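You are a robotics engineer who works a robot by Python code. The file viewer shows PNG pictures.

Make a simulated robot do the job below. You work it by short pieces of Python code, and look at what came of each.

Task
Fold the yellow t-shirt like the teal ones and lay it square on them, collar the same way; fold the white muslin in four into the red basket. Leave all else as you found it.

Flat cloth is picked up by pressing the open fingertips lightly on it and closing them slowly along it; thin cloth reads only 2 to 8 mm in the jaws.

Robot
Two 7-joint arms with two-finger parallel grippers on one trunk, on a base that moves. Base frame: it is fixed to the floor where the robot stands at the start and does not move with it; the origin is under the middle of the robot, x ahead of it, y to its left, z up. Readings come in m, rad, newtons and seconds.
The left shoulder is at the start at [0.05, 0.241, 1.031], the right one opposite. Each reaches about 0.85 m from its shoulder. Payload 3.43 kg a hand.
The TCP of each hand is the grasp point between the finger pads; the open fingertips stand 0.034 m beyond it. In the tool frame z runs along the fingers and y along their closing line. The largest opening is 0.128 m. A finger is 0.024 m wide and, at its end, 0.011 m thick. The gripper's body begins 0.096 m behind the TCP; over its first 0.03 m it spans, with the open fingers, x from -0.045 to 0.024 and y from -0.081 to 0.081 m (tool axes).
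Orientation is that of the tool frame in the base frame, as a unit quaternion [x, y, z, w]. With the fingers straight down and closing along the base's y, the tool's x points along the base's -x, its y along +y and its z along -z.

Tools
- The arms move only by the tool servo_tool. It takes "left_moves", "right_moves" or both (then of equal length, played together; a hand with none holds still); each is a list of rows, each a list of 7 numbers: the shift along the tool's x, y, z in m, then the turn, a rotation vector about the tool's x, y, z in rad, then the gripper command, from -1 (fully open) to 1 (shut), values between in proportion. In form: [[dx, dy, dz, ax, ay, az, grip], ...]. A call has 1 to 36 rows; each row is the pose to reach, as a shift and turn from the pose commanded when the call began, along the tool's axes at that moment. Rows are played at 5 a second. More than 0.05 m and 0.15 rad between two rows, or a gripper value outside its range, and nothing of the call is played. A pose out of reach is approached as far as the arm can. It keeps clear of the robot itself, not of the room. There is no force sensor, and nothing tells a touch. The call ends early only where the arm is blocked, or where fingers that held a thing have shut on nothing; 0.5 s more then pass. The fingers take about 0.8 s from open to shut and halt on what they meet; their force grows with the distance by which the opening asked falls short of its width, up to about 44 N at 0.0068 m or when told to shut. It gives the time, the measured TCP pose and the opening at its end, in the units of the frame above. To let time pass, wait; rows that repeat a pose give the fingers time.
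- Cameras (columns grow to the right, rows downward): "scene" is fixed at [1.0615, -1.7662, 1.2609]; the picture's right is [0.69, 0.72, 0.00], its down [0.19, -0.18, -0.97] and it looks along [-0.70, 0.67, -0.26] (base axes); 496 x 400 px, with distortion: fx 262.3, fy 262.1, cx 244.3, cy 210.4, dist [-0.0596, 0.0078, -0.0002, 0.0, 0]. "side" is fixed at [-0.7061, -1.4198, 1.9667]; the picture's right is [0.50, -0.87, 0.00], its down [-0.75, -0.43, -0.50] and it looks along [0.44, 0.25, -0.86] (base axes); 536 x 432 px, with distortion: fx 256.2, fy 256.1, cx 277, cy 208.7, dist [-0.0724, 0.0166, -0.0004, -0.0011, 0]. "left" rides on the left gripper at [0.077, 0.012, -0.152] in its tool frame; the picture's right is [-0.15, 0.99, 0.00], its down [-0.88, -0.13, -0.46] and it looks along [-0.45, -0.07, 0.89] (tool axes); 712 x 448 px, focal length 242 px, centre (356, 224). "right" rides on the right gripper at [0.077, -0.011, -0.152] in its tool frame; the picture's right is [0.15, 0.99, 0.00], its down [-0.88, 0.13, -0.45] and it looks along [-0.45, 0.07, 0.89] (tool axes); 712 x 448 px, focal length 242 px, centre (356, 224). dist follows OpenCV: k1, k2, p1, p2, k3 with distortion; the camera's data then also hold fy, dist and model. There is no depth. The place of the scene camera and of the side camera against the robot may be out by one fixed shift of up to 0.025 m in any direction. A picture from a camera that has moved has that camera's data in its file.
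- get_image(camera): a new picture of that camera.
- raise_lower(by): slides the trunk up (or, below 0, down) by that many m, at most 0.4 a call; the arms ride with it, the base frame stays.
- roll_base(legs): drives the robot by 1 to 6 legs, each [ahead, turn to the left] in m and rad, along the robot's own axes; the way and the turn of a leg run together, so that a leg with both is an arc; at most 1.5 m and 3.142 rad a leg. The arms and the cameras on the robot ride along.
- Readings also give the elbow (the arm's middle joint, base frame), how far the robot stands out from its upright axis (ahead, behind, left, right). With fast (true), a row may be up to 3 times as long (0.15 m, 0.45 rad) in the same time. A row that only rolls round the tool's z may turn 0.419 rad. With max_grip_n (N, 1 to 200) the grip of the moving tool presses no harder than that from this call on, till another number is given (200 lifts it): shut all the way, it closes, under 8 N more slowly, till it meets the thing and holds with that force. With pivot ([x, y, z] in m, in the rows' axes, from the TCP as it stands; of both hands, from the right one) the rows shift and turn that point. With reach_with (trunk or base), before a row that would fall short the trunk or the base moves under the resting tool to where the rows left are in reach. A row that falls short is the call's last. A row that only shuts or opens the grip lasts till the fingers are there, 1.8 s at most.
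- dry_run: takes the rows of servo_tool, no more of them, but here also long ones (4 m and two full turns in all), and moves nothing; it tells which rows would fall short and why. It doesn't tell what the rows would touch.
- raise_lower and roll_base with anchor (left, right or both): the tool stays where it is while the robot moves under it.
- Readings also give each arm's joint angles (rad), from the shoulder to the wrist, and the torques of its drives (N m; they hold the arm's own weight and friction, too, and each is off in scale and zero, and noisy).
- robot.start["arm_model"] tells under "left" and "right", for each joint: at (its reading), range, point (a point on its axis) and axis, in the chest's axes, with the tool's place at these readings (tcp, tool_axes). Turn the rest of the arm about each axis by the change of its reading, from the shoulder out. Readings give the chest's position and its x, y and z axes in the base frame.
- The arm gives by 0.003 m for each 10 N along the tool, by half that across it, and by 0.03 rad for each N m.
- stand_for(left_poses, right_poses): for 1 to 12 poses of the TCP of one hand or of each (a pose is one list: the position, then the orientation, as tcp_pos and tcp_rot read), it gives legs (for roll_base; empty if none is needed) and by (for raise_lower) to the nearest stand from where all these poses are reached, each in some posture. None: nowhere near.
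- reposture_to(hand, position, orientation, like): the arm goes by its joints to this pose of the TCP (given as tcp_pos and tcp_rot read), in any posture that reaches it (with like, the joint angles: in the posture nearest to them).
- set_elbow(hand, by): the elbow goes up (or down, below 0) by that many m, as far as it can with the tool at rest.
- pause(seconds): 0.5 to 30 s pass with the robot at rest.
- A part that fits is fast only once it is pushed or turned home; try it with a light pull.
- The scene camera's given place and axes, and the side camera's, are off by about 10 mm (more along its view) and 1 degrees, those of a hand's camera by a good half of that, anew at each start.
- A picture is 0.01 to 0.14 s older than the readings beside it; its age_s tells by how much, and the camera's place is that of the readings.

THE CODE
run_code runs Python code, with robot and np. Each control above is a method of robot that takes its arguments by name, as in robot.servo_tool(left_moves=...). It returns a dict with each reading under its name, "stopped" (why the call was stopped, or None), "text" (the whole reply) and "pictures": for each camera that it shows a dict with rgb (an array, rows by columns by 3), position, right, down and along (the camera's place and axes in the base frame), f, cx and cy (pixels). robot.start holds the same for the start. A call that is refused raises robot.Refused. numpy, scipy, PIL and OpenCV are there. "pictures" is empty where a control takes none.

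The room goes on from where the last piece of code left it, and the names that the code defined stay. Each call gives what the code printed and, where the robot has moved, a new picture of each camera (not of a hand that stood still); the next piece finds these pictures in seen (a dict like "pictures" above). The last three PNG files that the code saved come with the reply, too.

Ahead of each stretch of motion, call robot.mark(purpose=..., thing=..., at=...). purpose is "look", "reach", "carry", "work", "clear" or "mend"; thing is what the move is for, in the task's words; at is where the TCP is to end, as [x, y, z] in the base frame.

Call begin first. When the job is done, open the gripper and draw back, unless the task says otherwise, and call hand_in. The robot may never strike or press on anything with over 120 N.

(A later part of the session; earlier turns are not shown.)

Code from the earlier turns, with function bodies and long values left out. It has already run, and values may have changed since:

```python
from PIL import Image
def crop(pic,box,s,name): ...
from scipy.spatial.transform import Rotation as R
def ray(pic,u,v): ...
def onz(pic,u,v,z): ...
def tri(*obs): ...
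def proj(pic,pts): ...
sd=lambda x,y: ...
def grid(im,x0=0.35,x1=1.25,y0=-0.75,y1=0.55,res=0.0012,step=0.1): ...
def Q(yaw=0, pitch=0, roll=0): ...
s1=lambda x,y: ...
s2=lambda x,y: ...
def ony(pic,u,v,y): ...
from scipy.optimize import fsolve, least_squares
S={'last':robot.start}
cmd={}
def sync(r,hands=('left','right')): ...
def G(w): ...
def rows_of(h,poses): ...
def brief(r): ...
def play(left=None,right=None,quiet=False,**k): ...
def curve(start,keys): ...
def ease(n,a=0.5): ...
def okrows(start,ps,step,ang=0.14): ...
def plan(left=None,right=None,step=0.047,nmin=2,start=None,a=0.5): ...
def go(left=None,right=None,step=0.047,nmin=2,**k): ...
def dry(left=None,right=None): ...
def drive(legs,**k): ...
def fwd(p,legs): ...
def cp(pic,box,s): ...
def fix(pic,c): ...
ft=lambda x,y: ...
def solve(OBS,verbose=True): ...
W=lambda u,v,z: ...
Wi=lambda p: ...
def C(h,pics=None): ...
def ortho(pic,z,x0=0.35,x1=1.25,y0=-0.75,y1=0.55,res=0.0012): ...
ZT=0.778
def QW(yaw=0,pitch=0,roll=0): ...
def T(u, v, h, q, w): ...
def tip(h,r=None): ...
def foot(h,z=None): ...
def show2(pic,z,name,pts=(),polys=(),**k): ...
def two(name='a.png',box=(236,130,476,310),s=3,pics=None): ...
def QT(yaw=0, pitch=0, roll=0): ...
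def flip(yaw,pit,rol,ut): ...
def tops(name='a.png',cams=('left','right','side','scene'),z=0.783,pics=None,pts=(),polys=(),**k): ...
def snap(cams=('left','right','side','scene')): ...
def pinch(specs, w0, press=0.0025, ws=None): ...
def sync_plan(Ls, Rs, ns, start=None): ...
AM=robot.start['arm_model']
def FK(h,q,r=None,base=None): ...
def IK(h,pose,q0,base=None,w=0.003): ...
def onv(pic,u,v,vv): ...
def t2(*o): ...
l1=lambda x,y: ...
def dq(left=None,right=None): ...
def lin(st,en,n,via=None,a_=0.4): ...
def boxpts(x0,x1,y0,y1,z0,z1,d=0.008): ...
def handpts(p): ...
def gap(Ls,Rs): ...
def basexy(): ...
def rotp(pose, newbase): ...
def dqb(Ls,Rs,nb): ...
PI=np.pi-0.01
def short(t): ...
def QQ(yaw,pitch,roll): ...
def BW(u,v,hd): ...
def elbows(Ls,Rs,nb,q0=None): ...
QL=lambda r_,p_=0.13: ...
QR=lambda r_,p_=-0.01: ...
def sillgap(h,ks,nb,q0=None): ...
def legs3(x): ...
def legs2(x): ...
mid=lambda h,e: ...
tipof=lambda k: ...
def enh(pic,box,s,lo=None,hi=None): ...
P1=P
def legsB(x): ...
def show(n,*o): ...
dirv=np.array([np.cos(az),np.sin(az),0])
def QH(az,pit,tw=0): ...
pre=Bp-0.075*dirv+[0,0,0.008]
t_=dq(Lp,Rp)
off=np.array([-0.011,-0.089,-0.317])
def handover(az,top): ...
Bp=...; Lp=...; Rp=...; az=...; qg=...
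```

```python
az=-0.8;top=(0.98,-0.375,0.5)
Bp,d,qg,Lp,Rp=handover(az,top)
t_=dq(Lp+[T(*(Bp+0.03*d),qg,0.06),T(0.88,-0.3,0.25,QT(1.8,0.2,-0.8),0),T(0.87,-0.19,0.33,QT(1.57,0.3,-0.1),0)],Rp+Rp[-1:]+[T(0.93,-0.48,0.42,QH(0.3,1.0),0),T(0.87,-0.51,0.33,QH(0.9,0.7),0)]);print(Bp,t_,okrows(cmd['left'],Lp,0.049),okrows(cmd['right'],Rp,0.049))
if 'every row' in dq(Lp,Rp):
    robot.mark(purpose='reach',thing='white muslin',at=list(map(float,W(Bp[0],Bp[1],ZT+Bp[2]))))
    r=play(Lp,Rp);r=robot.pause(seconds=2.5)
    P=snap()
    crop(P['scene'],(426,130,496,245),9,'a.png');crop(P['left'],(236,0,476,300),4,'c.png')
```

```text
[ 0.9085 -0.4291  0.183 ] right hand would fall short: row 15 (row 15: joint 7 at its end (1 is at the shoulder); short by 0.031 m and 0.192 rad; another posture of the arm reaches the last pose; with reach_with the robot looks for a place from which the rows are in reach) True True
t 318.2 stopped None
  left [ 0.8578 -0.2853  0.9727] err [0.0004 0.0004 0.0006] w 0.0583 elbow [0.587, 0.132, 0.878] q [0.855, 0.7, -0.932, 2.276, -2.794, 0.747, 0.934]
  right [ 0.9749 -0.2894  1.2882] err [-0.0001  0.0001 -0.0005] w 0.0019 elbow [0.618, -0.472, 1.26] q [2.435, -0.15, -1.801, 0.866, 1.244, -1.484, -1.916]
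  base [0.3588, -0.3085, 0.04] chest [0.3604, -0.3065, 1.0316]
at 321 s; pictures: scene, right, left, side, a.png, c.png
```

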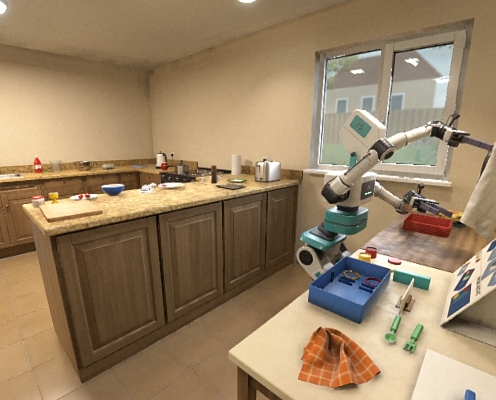

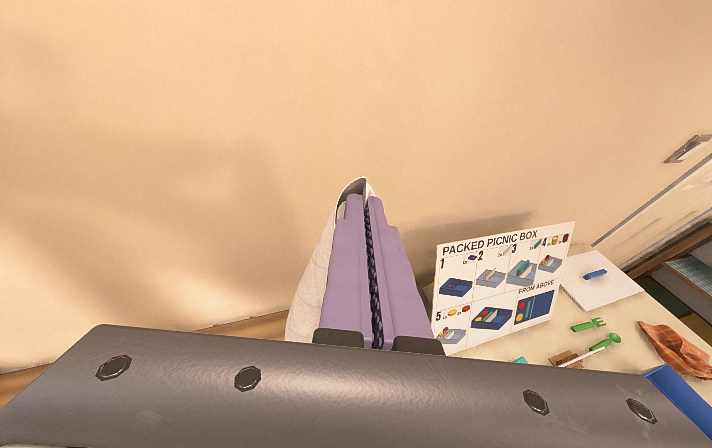

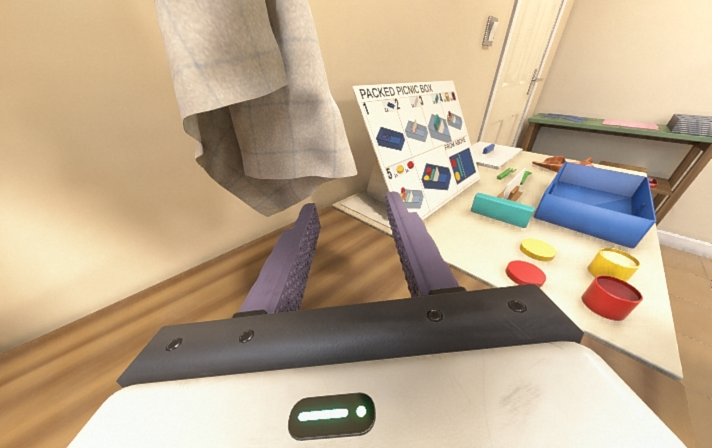

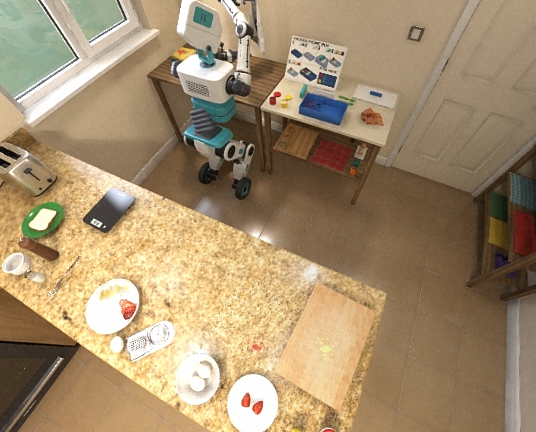

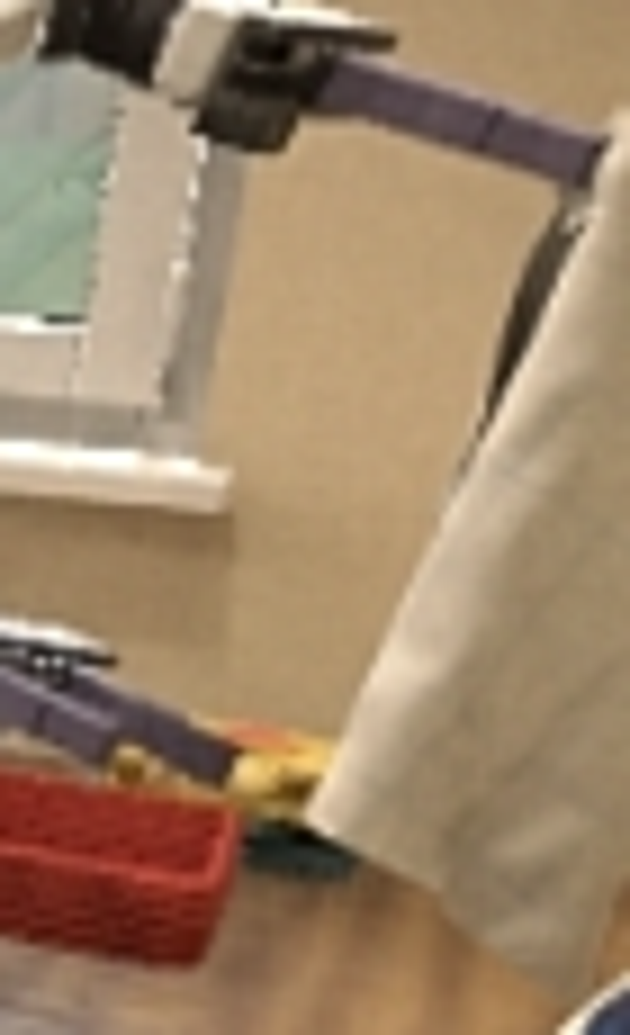

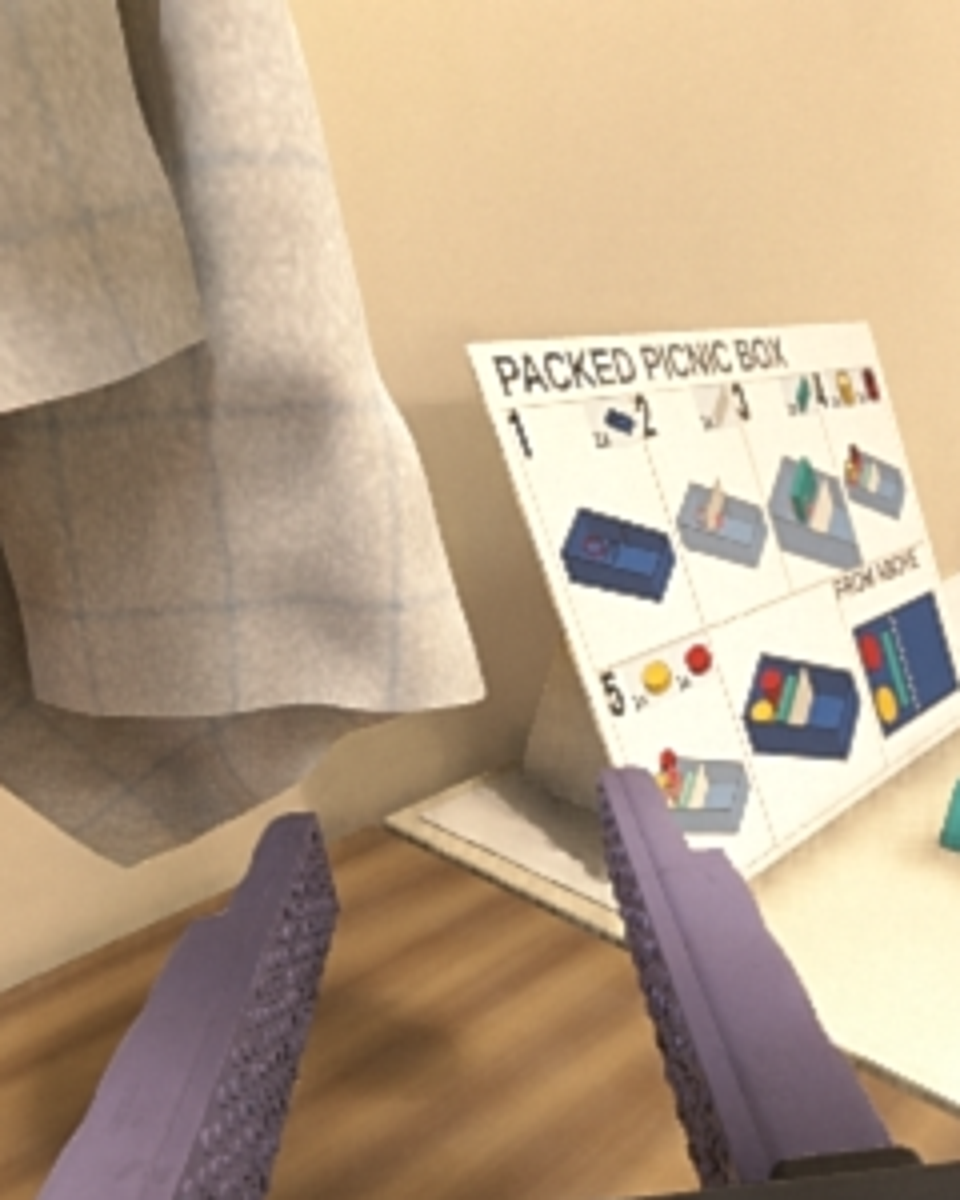

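```python
def redmask(pic,box):
    a_=pic['rgb'][box[1]:box[3],box[0]:box[2]].astype(float);return (a_[...,0]>1.9*a_[...,1])&(a_[...,0]>60)
bx=(396,205,460,242)
ims=[]
for nm,pp in (('before',P1),('now',P)):
    m=redmask(pp['scene'],bx);ys,xs=np.nonzero(m);print(nm,xs.min(),xs.max(),ys.min(),ys.max(),m.sum())
    ims.append(np.array(Image.fromarray(pp['scene']['rgb']).crop((380,180,470,245)).resize((900,650),Image.BICUBIC)))
Image.fromarray(np.hstack(ims)).save('a.png')
q=np.array(S['last']['left_joint angles']);pp=FK('left',q)[2];print(np.round([Wi(x)-[0,0,ZT] for x in pp],3))
lo,hi=np.array(AM['left']['range']).T
def IKe(h,pose,q0,ez):
    def f(q):
        p_,R_,pts=FK(h,q);return np.r_[p_-pose[0],0.3*(R_*pose[1].inv()).as_rotvec(),0.3*(pts[3][2]-ez),0.001*(q-q0)]
    s=least_squares(f,np.clip(q0,lo+1e-3,hi-1e-3),bounds=(lo,hi));return s.x,np.linalg.norm(s.fun[:7])
for ez in (0.88,0.92,0.96,1.0,1.05,1.1):
    q,e=IKe('left',cmd['left'],q,ez);print(ez,np.round(q,2),round(e,4))
```

```text
before 7 56 8 31 829
now 7 56 9 31 822
[[ 0.392 -0.159  0.254]
 [ 0.394 -0.094  0.254]
 [ 0.45  -0.036  0.207]
 [ 0.595  0.086  0.1  ]
 [ 0.633  0.002  0.133]
 [ 0.671 -0.18   0.217]
 [ 0.709 -0.22   0.212]]
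0.88 [ 0.86  0.71 -0.95  2.28 -2.81  0.74  0.95] 0.0
0.92 [ 1.    0.77 -1.09  2.27 -2.86  0.7   1.11] 0.0036
0.96 [ 1.11  0.81 -1.19  2.27 -2.86  0.68  1.19] 0.0109
1.0 [ 1.23  0.83 -1.29  2.27 -2.86  0.66  1.28] 0.0182
1.05 [ 1.38  0.85 -1.42  2.26 -2.86  0.65  1.38] 0.0274
1.1 [ 1.54  0.85 -1.55  2.26 -2.86  0.64  1.47] 0.0366
at 321 s; pictures: a.png
```

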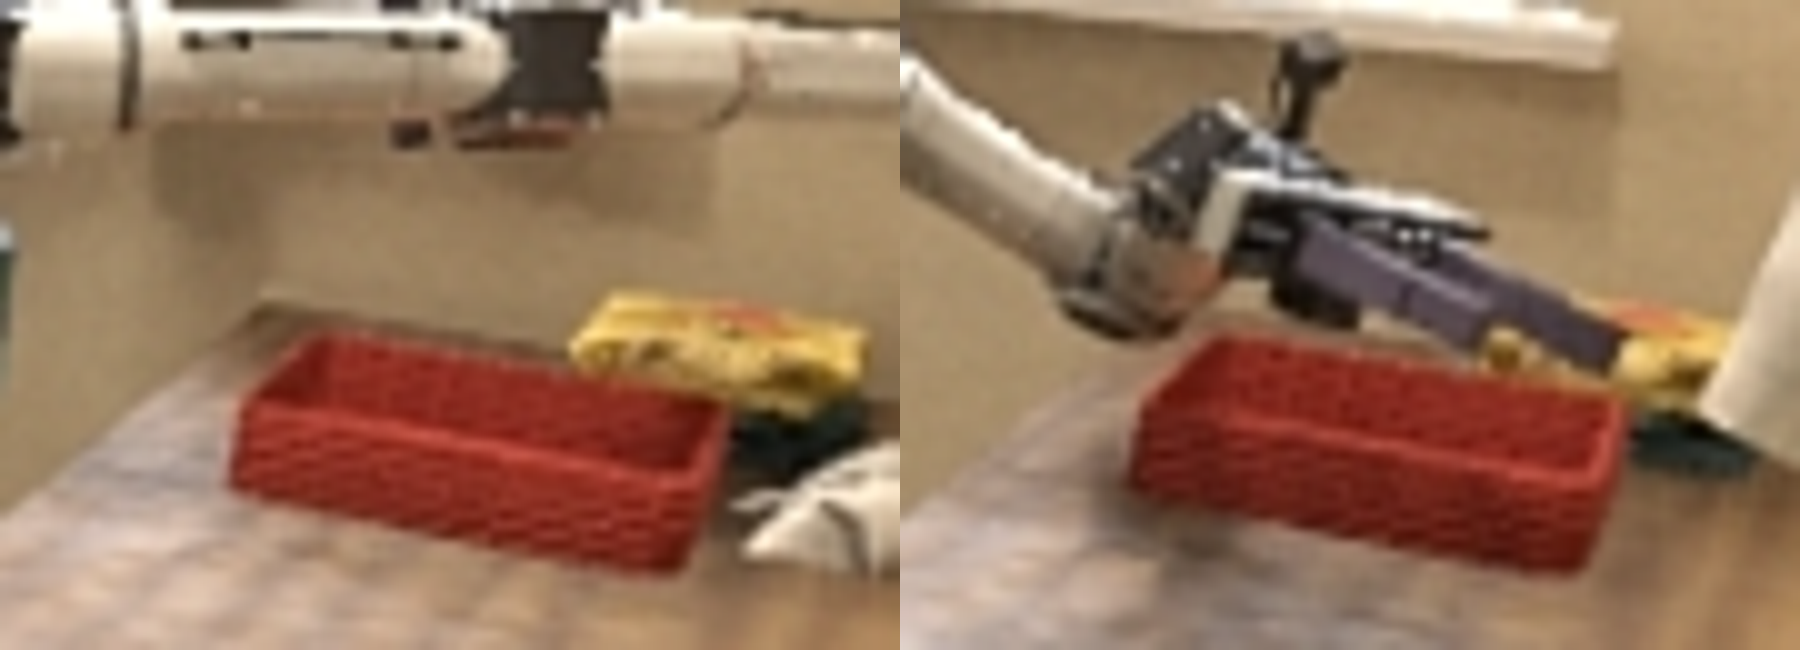

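```python
Lp=lin(cmd['left'],T(0.745,-0.12,0.17,QH(-0.8,0.15),0.04),13,via=T(0.80,-0.27,0.19,QH(-0.8,0.85,-0.05),0.05),a_=0.5)
Rp=lin(cmd['right'],T(0.90,-0.30,0.44,QH(0.85,1.25),0),13,a_=0.8)
drag=[T(0.885,-0.32,0.385,QH(0.85,1.22),0),T(0.82,-0.39,0.29,QH(0.78,1.15),0),T(0.73,-0.49,0.17,QH(0.62,1.0),0)]
print(okrows(cmd['left'],Lp,0.049,0.149),okrows(cmd['right'],Rp,0.049,0.149),dq(Lp+Lp[-1:]*3,Rp+drag))
q=np.array(S['last']['left_joint angles'])
for k in Lp[::2]:
    q,e=IK('left',k,q);pp=FK('left',q)[2];print(np.round(Wi(pp[3])-[0,0,ZT],3),np.round(Wi(pp[5])-[0,0,ZT],3),np.round(q,2))
```

```text
True True right hand would fall short: row 16 (row 16: joint 4 at its end (1 is at the shoulder); short by 0.067 m and 0.087 rad; the last pose is in reach with the trunk moved by -0.1 m; with reach_with the robot looks for a place from which the rows are in reach)
[0.598 0.096 0.117] [ 0.667 -0.173  0.233] [ 0.91  0.74 -0.94  2.3  -2.69  0.8   0.91]
[0.603 0.117 0.161] [ 0.66  -0.153  0.28 ] [ 1.08  0.83 -0.93  2.35 -2.36  0.95  0.82]
[0.603 0.13  0.201] [ 0.657 -0.133  0.336] [ 1.25  0.89 -0.88  2.33 -1.97  1.18  0.68]
[0.604 0.134 0.231] [ 0.665 -0.117  0.385] [ 1.4   0.91 -0.85  2.24 -1.67  1.44  0.56]
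[0.606 0.133 0.252] [ 0.683 -0.105  0.418] [ 1.5   0.91 -0.87  2.12 -1.48  1.69  0.46]
[0.607 0.132 0.263] [ 0.702 -0.096  0.434] [ 1.56  0.9  -0.9   2.03 -1.38  1.89  0.4 ]
[0.606 0.132 0.269] [ 0.717 -0.091  0.437] [ 1.59  0.91 -0.95  1.97 -1.34  2.01  0.35]
at 321 s; pictures: scene, side
```

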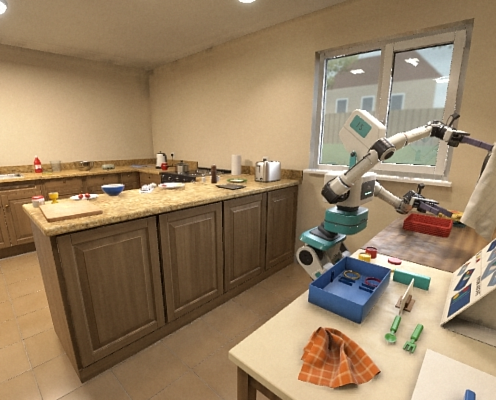

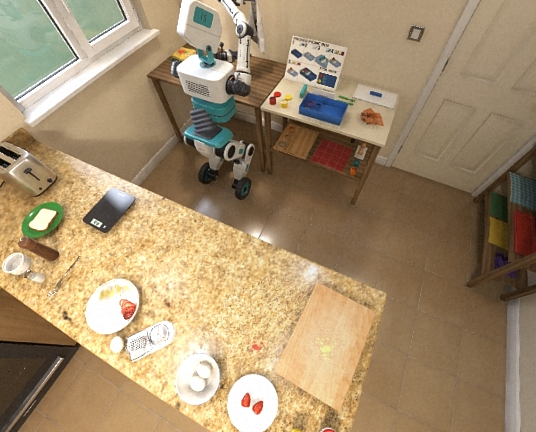

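```python
robot.mark(purpose='work',thing='white muslin',at=list(map(float,W(0.77,-0.5,ZT+0.2))))
r=play(Lp,Rp)
print(Wi(r['left_elbow']))
P=snap()
crop(P['scene'],(416,130,496,265),7,'a.png');Image.fromarray(P['left']['rgb']).resize((1424,896),Image.BICUBIC).save('c.png')
```

```text
t 323.9 stopped None
  left [ 0.7486 -0.0589  0.9823] err [0.0004 0.     0.0007] w 0.0405 elbow [0.576, 0.188, 1.079] q [1.791, 0.963, -1.197, 1.958, -1.265, 1.883, 0.307]
  right [ 0.9011 -0.2556  1.2289] err [ 0.0003 -0.0001  0.0002] w 0.0019 elbow [0.655, -0.684, 1.179] q [2.138, 0.56, -1.435, 1.599, 1.677, -0.777, -2.733]
  base [0.3588, -0.3085, 0.04] chest [0.3605, -0.3066, 1.0298]
[0.5888 0.1431 1.079 ]
at 324 s; pictures: scene, right, left, side, a.png, c.png
```

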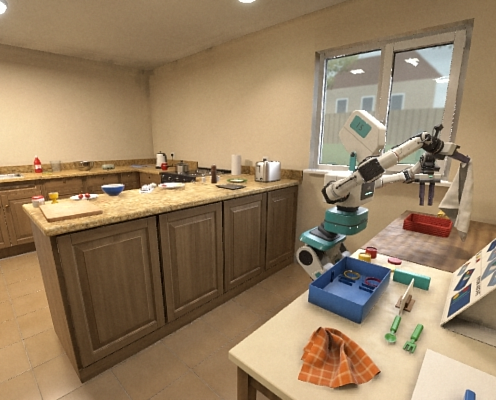

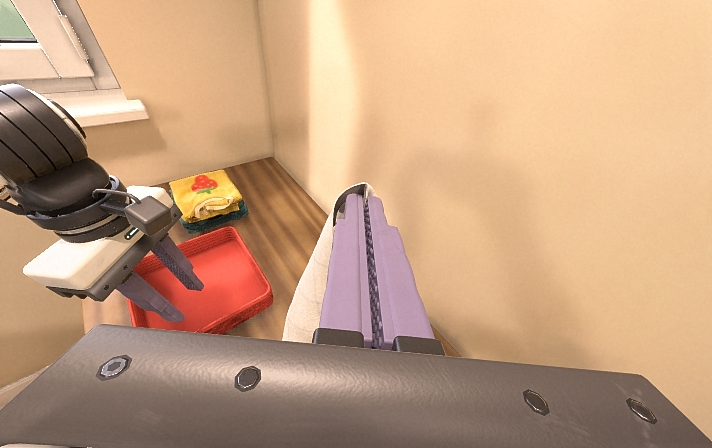

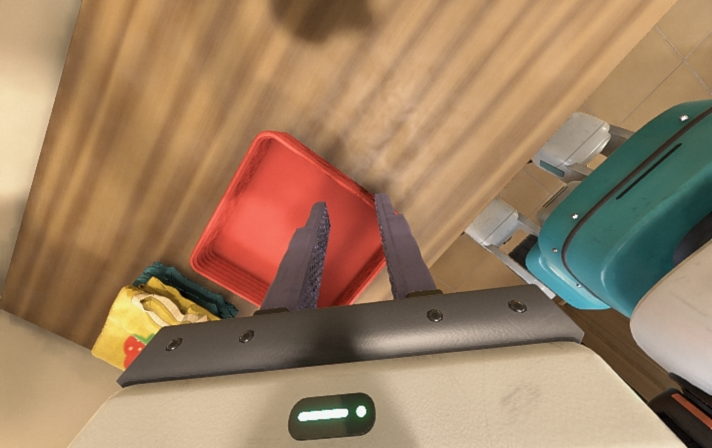

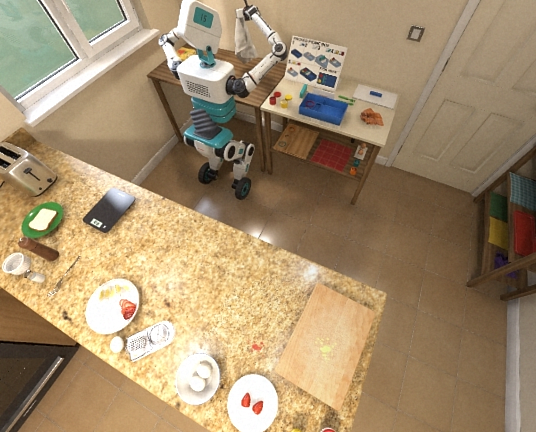

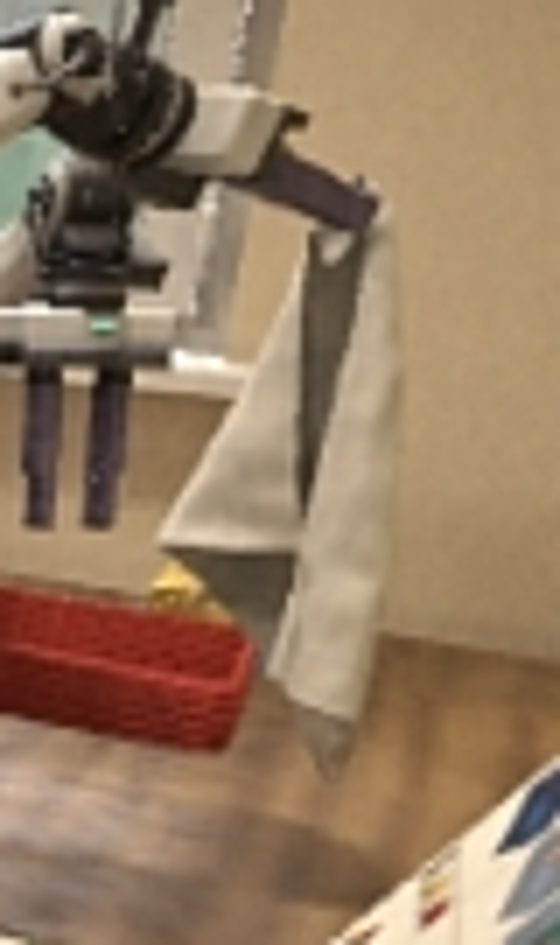

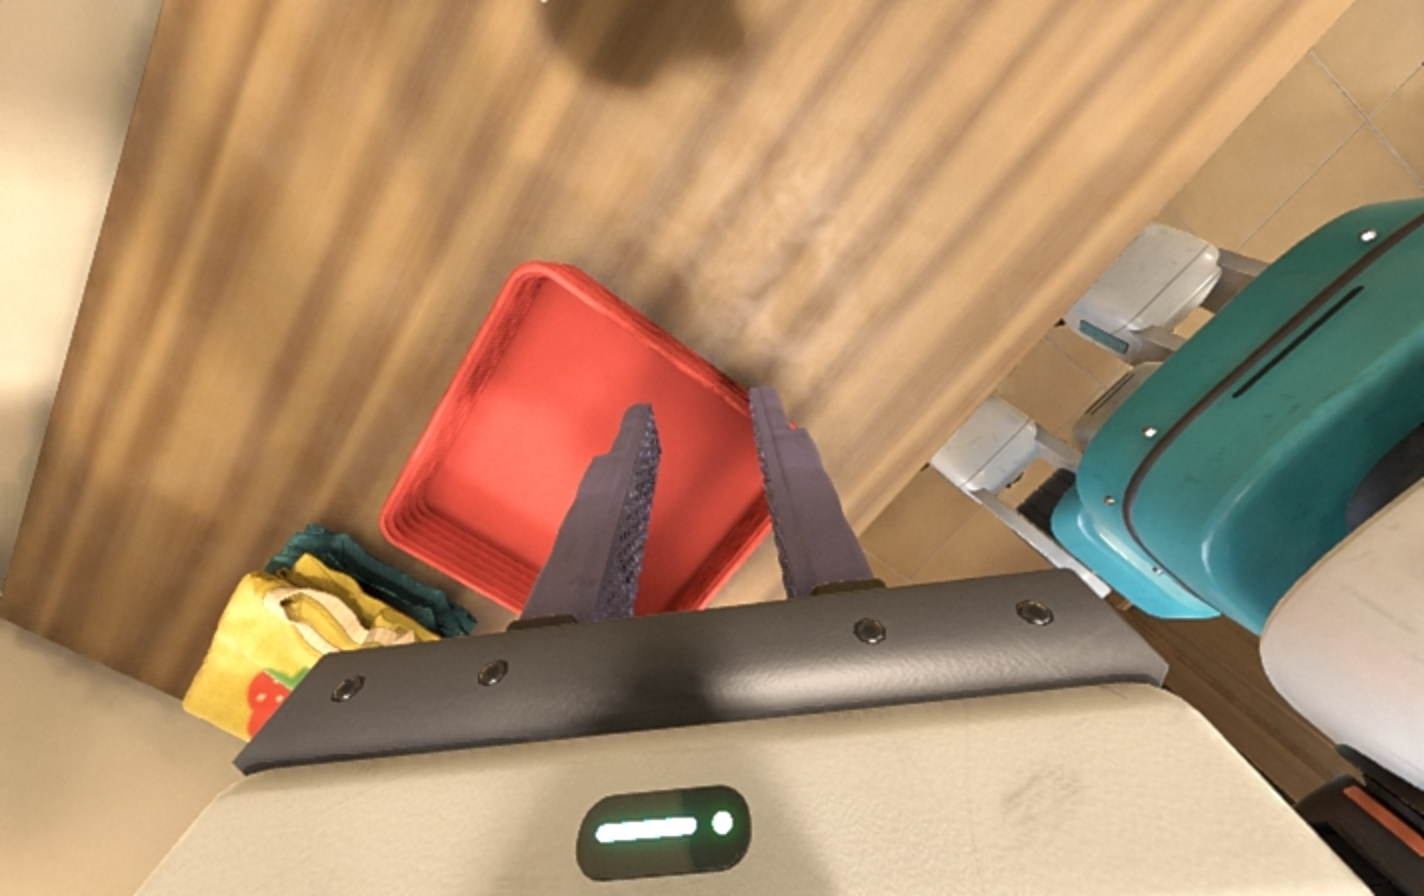

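```python
Rk=[T(0.888,-0.318,0.385,QH(0.82,1.2),0),T(0.83,-0.40,0.285,QH(0.7,1.0),0),T(0.765,-0.50,0.17,QH(0.55,0.7),0)]
Lk=[T(0.755,-0.122,0.168,QH(-0.8,0.15),0.04),T(0.80,-0.14,0.155,QH(-0.8,0.17),0.04),T(0.885,-0.22,0.11,QH(-0.8,0.2),0.04)]
p=sync_plan(Lk,Rk,[3,4,5])
t_=dq(**p);print(t_,gap(p['left'],p['right']).min())
if 'every row' in t_:
    r=play(**p)
    P=snap()
    tops('a.png',cams=('left','right'),pics=P,z=ZT+0.004,x0=0.7,x1=1.05,y0=-0.55,y1=-0.12,res=0.0007)
    crop(P['scene'],(386,170,496,275),8,'b.png');crop(P['left'],(236,30,536,280),4,'c.png')
```

```text
every row is in reach 0.143
t 327.1 stopped None
  left [ 0.8948 -0.147   0.9209] err [ 0.0005 -0.0002 -0.0004] w 0.0405 elbow [0.664, 0.095, 1.069] q [1.7, 0.56, -1.374, 1.47, -1.515, 1.653, 0.15]
  right [ 0.7831 -0.4533  0.9738] err [-0.0002 -0.001  -0.0002] w 0.0019 elbow [0.55, -0.818, 1.106] q [2.159, 1.166, -1.691, 2.361, 1.6, -1.141, -2.44]
  base [0.3588, -0.3085, 0.04] chest [0.3603, -0.3065, 1.0302]
at 327 s; pictures: scene, right, left, side, a.png, b.png, c.png
```

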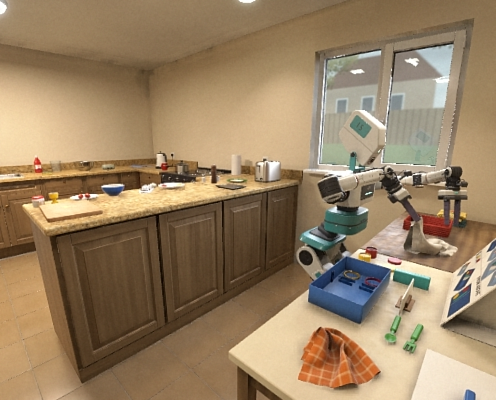

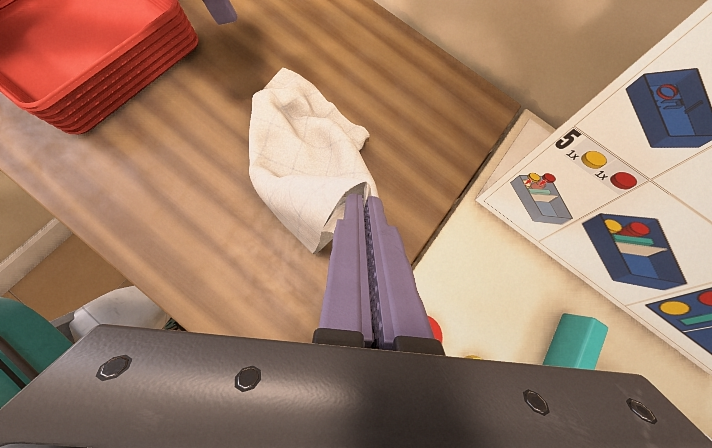

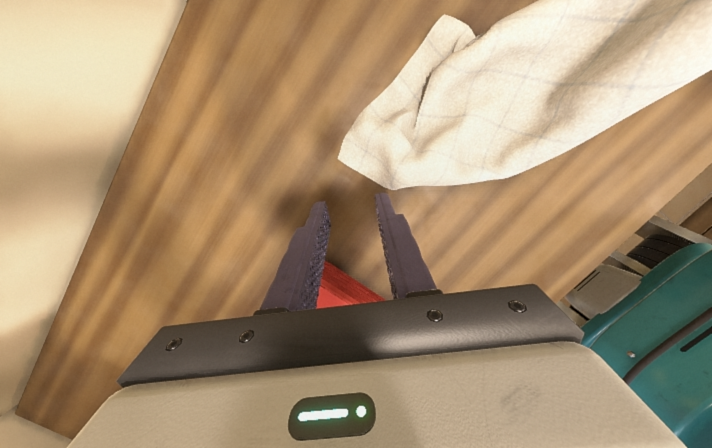

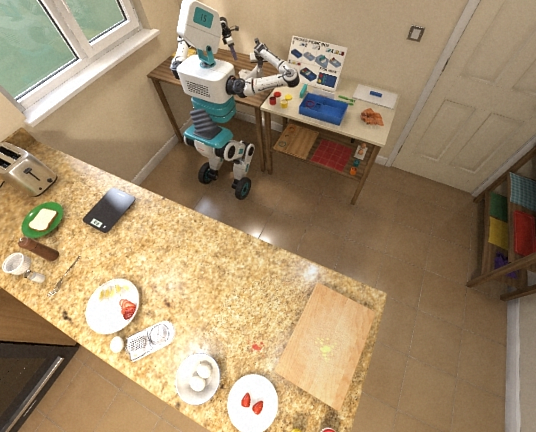

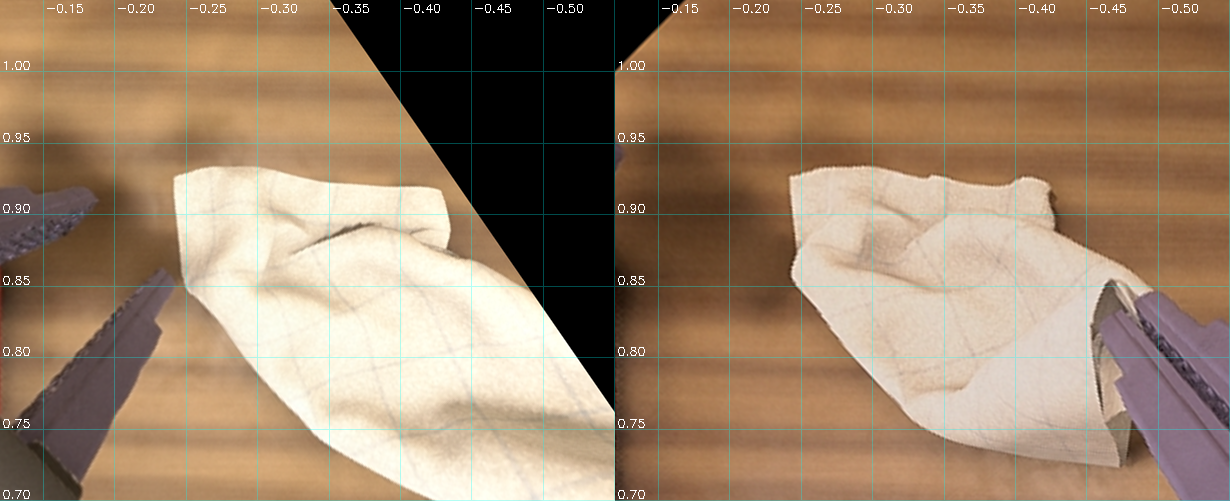

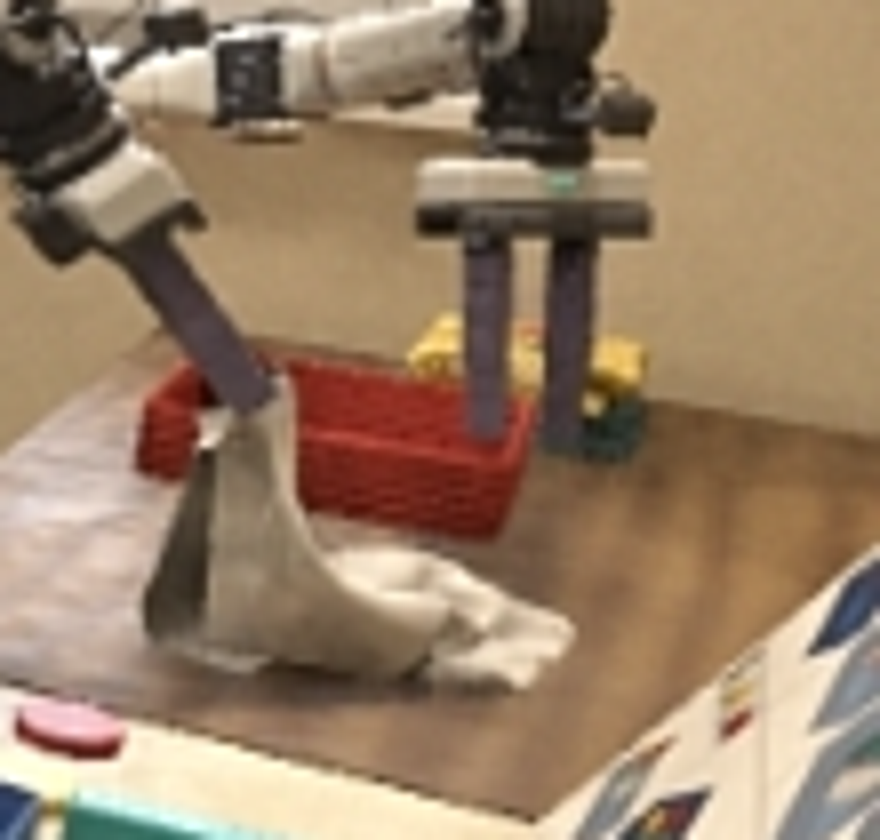

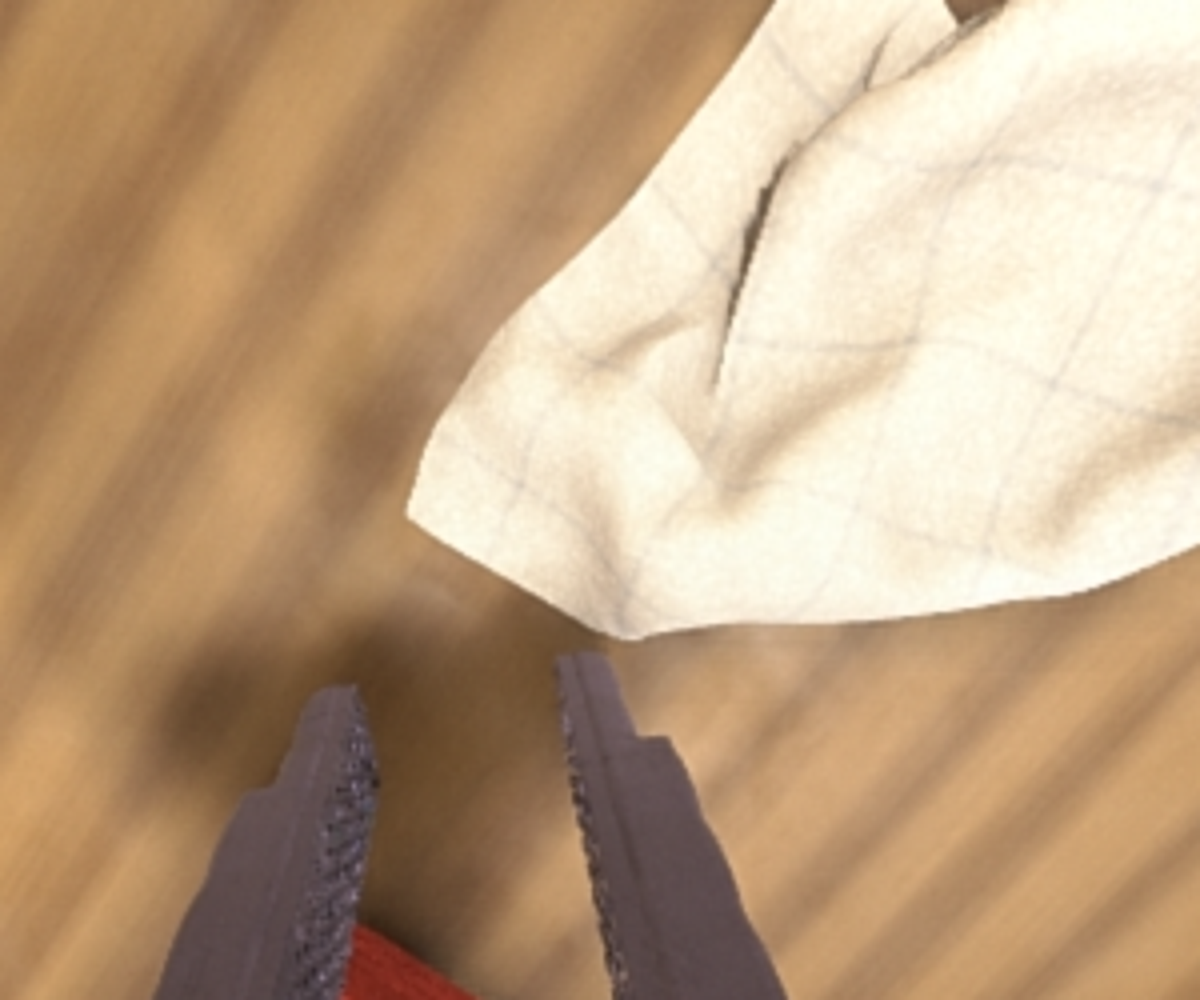

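```python
c=np.array([0.9175,-0.258]);qc=QT(1.57,-0.04,0)
robot.mark(purpose='reach',thing='white muslin',at=list(map(float,W(*c,ZT+0.036))))
L=sync_plan([T(c[0]-0.004,c[1]+0.004,0.05,QT(1.75,0,-0.03),0.04),T(*c,0.018,qc,0.04)],None,[5,2])['left']+[T(*c,0.007,qc,0.04),T(*c,0.0003,qc,0.04)]
t_=dq(L);print(t_)
if 'every row' in t_:
    r=play(L);print(tip('left'))
    P=snap();crop(P['left'],(266,110,466,270),5,'a.png')
    L=[T(*c,0.0003,QT(1.57,pt,0),w) for w,pt in ((0.03,-0.05),(0.02,-0.07),(0.012,-0.09),(0,-0.09))]
    r=play(L);print(tip('left'))
    P=snap();crop(P['left'],(266,110,466,270),5,'b.png');crop(P['scene'],(416,210,476,270),12,'c.png')
```

```text
every row is in reach
t 329.4 stopped None
  left [ 0.9361 -0.1868  0.8151] err [ 0.0001 -0.0002  0.0028] w 0.0403 elbow [0.705, -0.005, 1.033] q [1.576, 0.213, -1.501, 0.97, -1.581, 1.656, -0.778]
  right [ 0.7839 -0.4529  0.9741] err [ 0.0006 -0.0006  0.0001] w 0.0019 elbow [0.55, -0.817, 1.106] q [2.157, 1.164, -1.691, 2.358, 1.599, -1.14, -2.44]
  base [0.3588, -0.3085, 0.04] chest [0.3602, -0.3066, 1.0302]
[ 0.9178 -0.2583  0.0031]
t 335.2 stopped None
  left [ 0.9391 -0.1859  0.8151] err [0.0014 0.0005 0.0029] w 0.0049 elbow [0.708, -0.019, 1.033] q [1.576, 0.166, -1.499, 0.859, -1.56, 1.691, -0.84]
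  right [ 0.7839 -0.453   0.974 ] err [ 0.0006 -0.0007 -0.    ] w 0.0019 elbow [0.55, -0.817, 1.106] q [2.157, 1.164, -1.691, 2.358, 1.599, -1.14, -2.44]
  base [0.3588, -0.3085, 0.04] chest [0.3601, -0.3067, 1.0302]
[ 0.9193 -0.2576  0.0032]
at 335 s; pictures: scene, left, side, a.png, b.png, c.png
```

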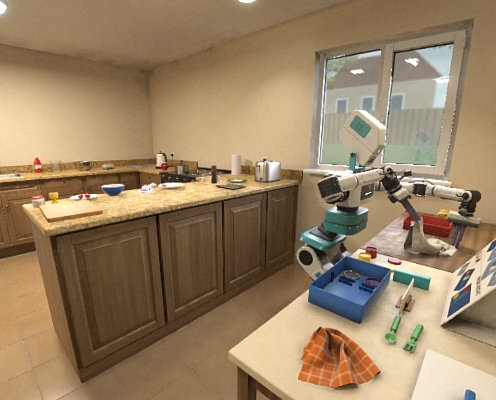

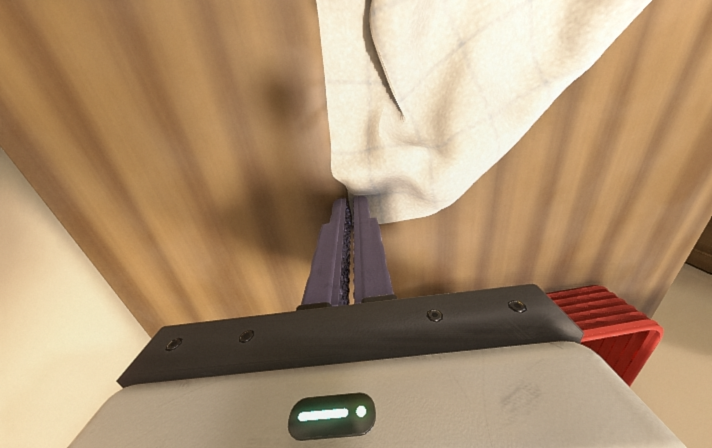

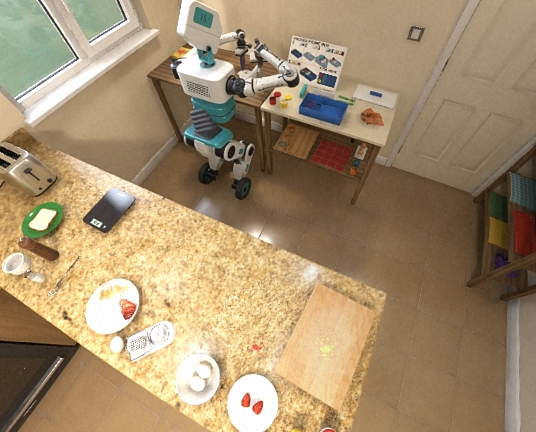

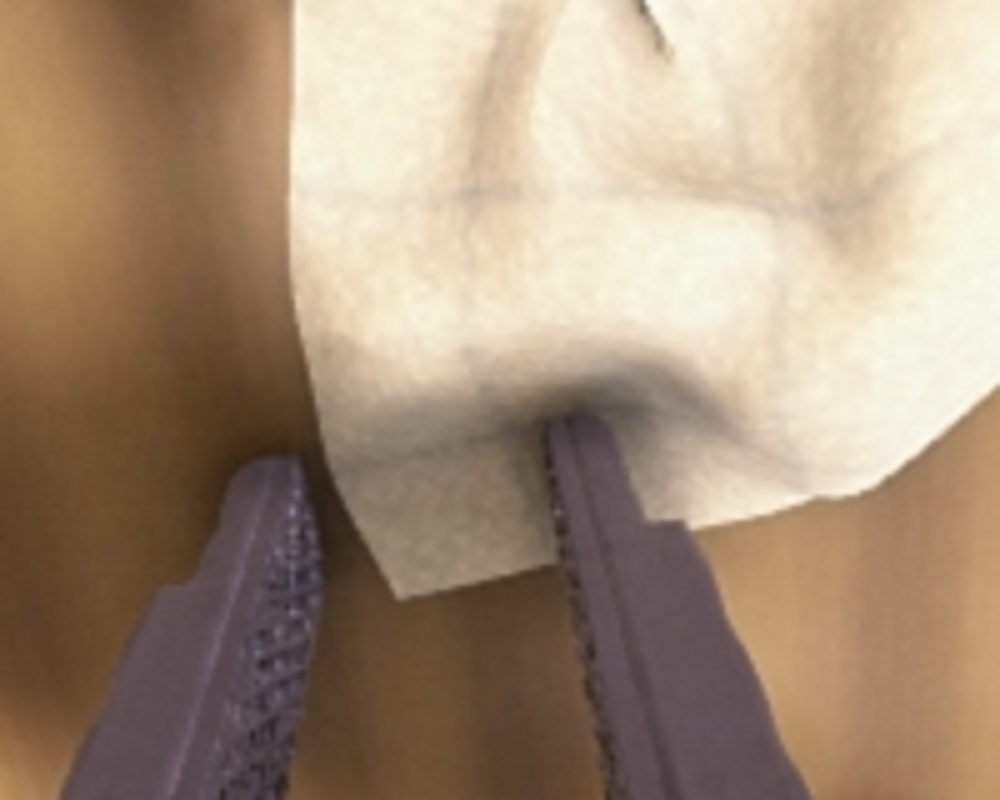

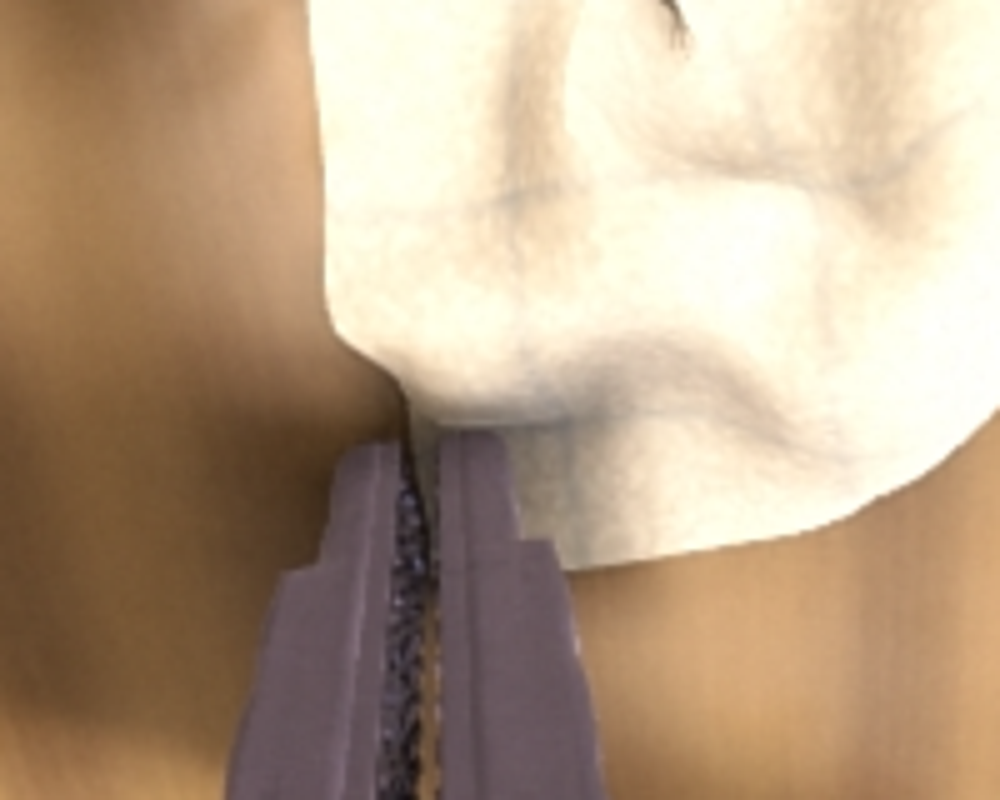

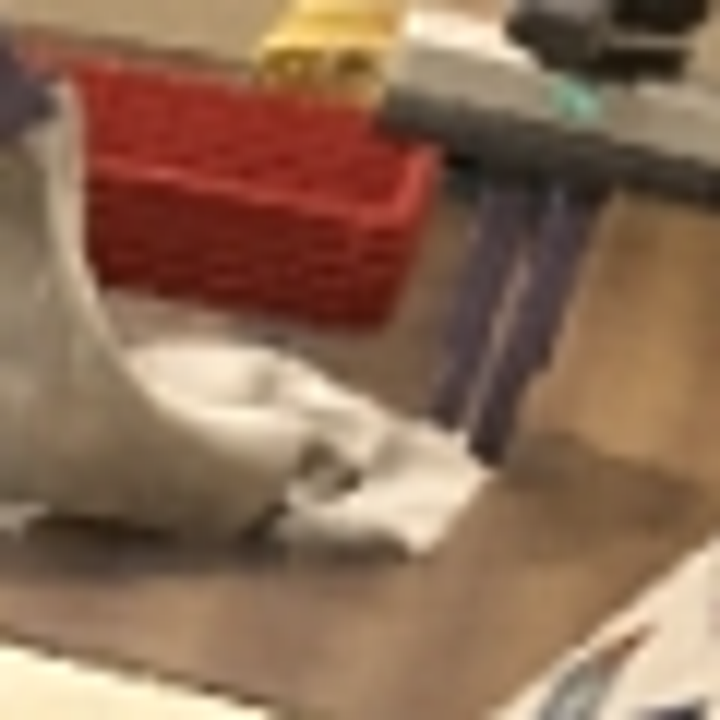

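```python
robot.mark(purpose='mend',thing='white muslin',at=list(map(float,W(0.893,-0.26,ZT+0.036))))
qc=QT(1.57,0,0);c=np.array([0.893,-0.261])
L=[T(0.9175,-0.258,0.004,QT(1.57,-0.06,0),0.014),T(0.912,-0.259,0.014,QT(1.57,-0.03,0),0.036),T(*c,0.016,qc,0.036),T(*c,0.012,qc,0.036)]
r=play(L);P=snap()
tops('a.png',cams=('left',),pics=P,z=ZT+0.003,x0=0.82,x1=0.97,y0=-0.36,y1=-0.2,res=0.0002,polys=[foot('left')[:4],foot('left')[4:]])
```

```text
t 336.4 stopped None
  left [ 0.9112 -0.1912  0.8248] err [0.0008 0.0003 0.0008] w 0.0359 elbow [0.699, 0.02, 1.037] q [1.588, 0.297, -1.496, 1.19, -1.587, 1.655, -0.644]
  right [ 0.7842 -0.453   0.9739] err [ 0.0009 -0.0007 -0.0001] w 0.0019 elbow [0.55, -0.817, 1.106] q [2.157, 1.164, -1.691, 2.358, 1.599, -1.141, -2.442]
  base [0.3588, -0.3085, 0.04] chest [0.3605, -0.3066, 1.0302]
at 336 s; pictures: scene, left, side, a.png
```

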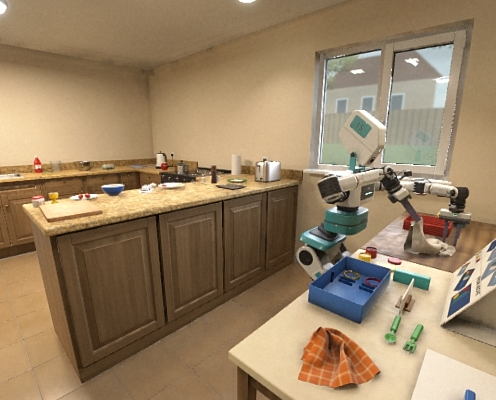

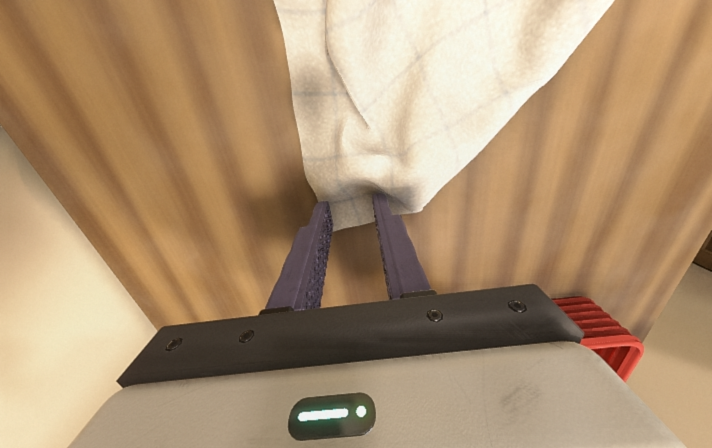

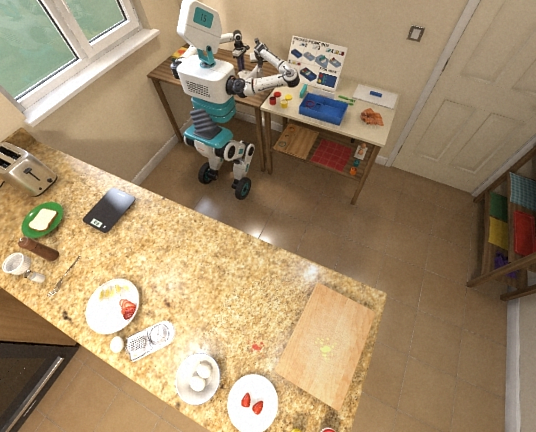

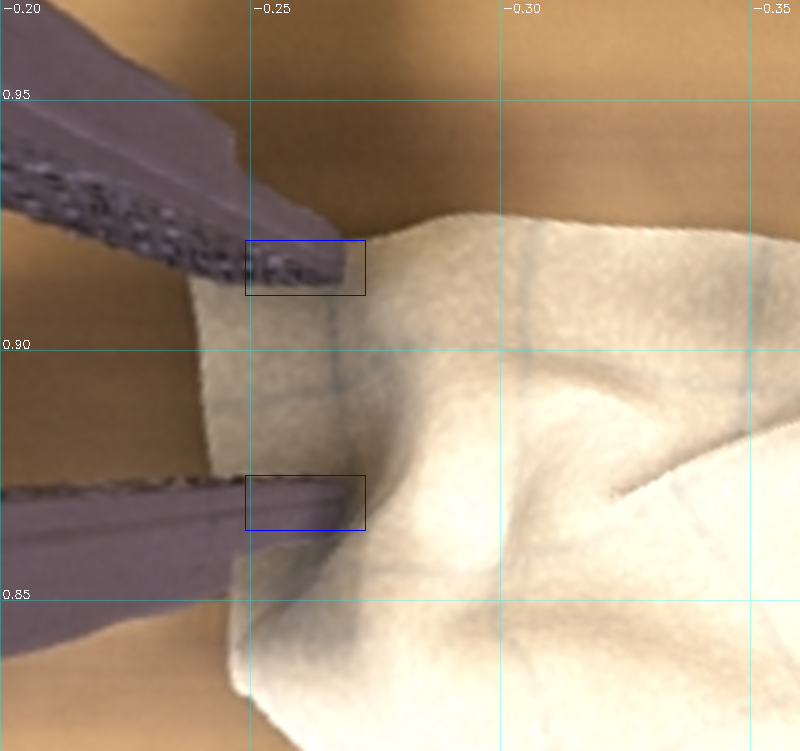

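```python
c=np.array([0.891,-0.256])
L=[T(*c,0.006,qc,0.036),T(*c,0.0003,qc,0.036),T(*c,0.0003,qc,0.036)]+[T(*c,0.0003,qc,w) for w in (0.028,0.02,0.012,0)]
r=play(L);print(tip('left'))
P=snap();crop(P['left'],(266,110,466,270),5,'b.png')
```

```text
t 343.6 stopped None
  left [ 0.9089 -0.1869  0.8154] err [ 0.0008 -0.0002  0.0031] w 0.0023 elbow [0.698, 0.027, 1.032] q [1.571, 0.318, -1.501, 1.22, -1.599, 1.634, -0.637]
  right [ 0.7837 -0.453   0.9741] err [ 0.0004 -0.0007  0.0001] w 0.0019 elbow [0.55, -0.817, 1.106] q [2.157, 1.164, -1.691, 2.358, 1.599, -1.14, -2.44]
  base [0.3588, -0.3085, 0.04] chest [0.36, -0.3066, 1.0302]
[ 0.892  -0.2563  0.0034]
at 344 s; pictures: scene, left, side, b.png
```

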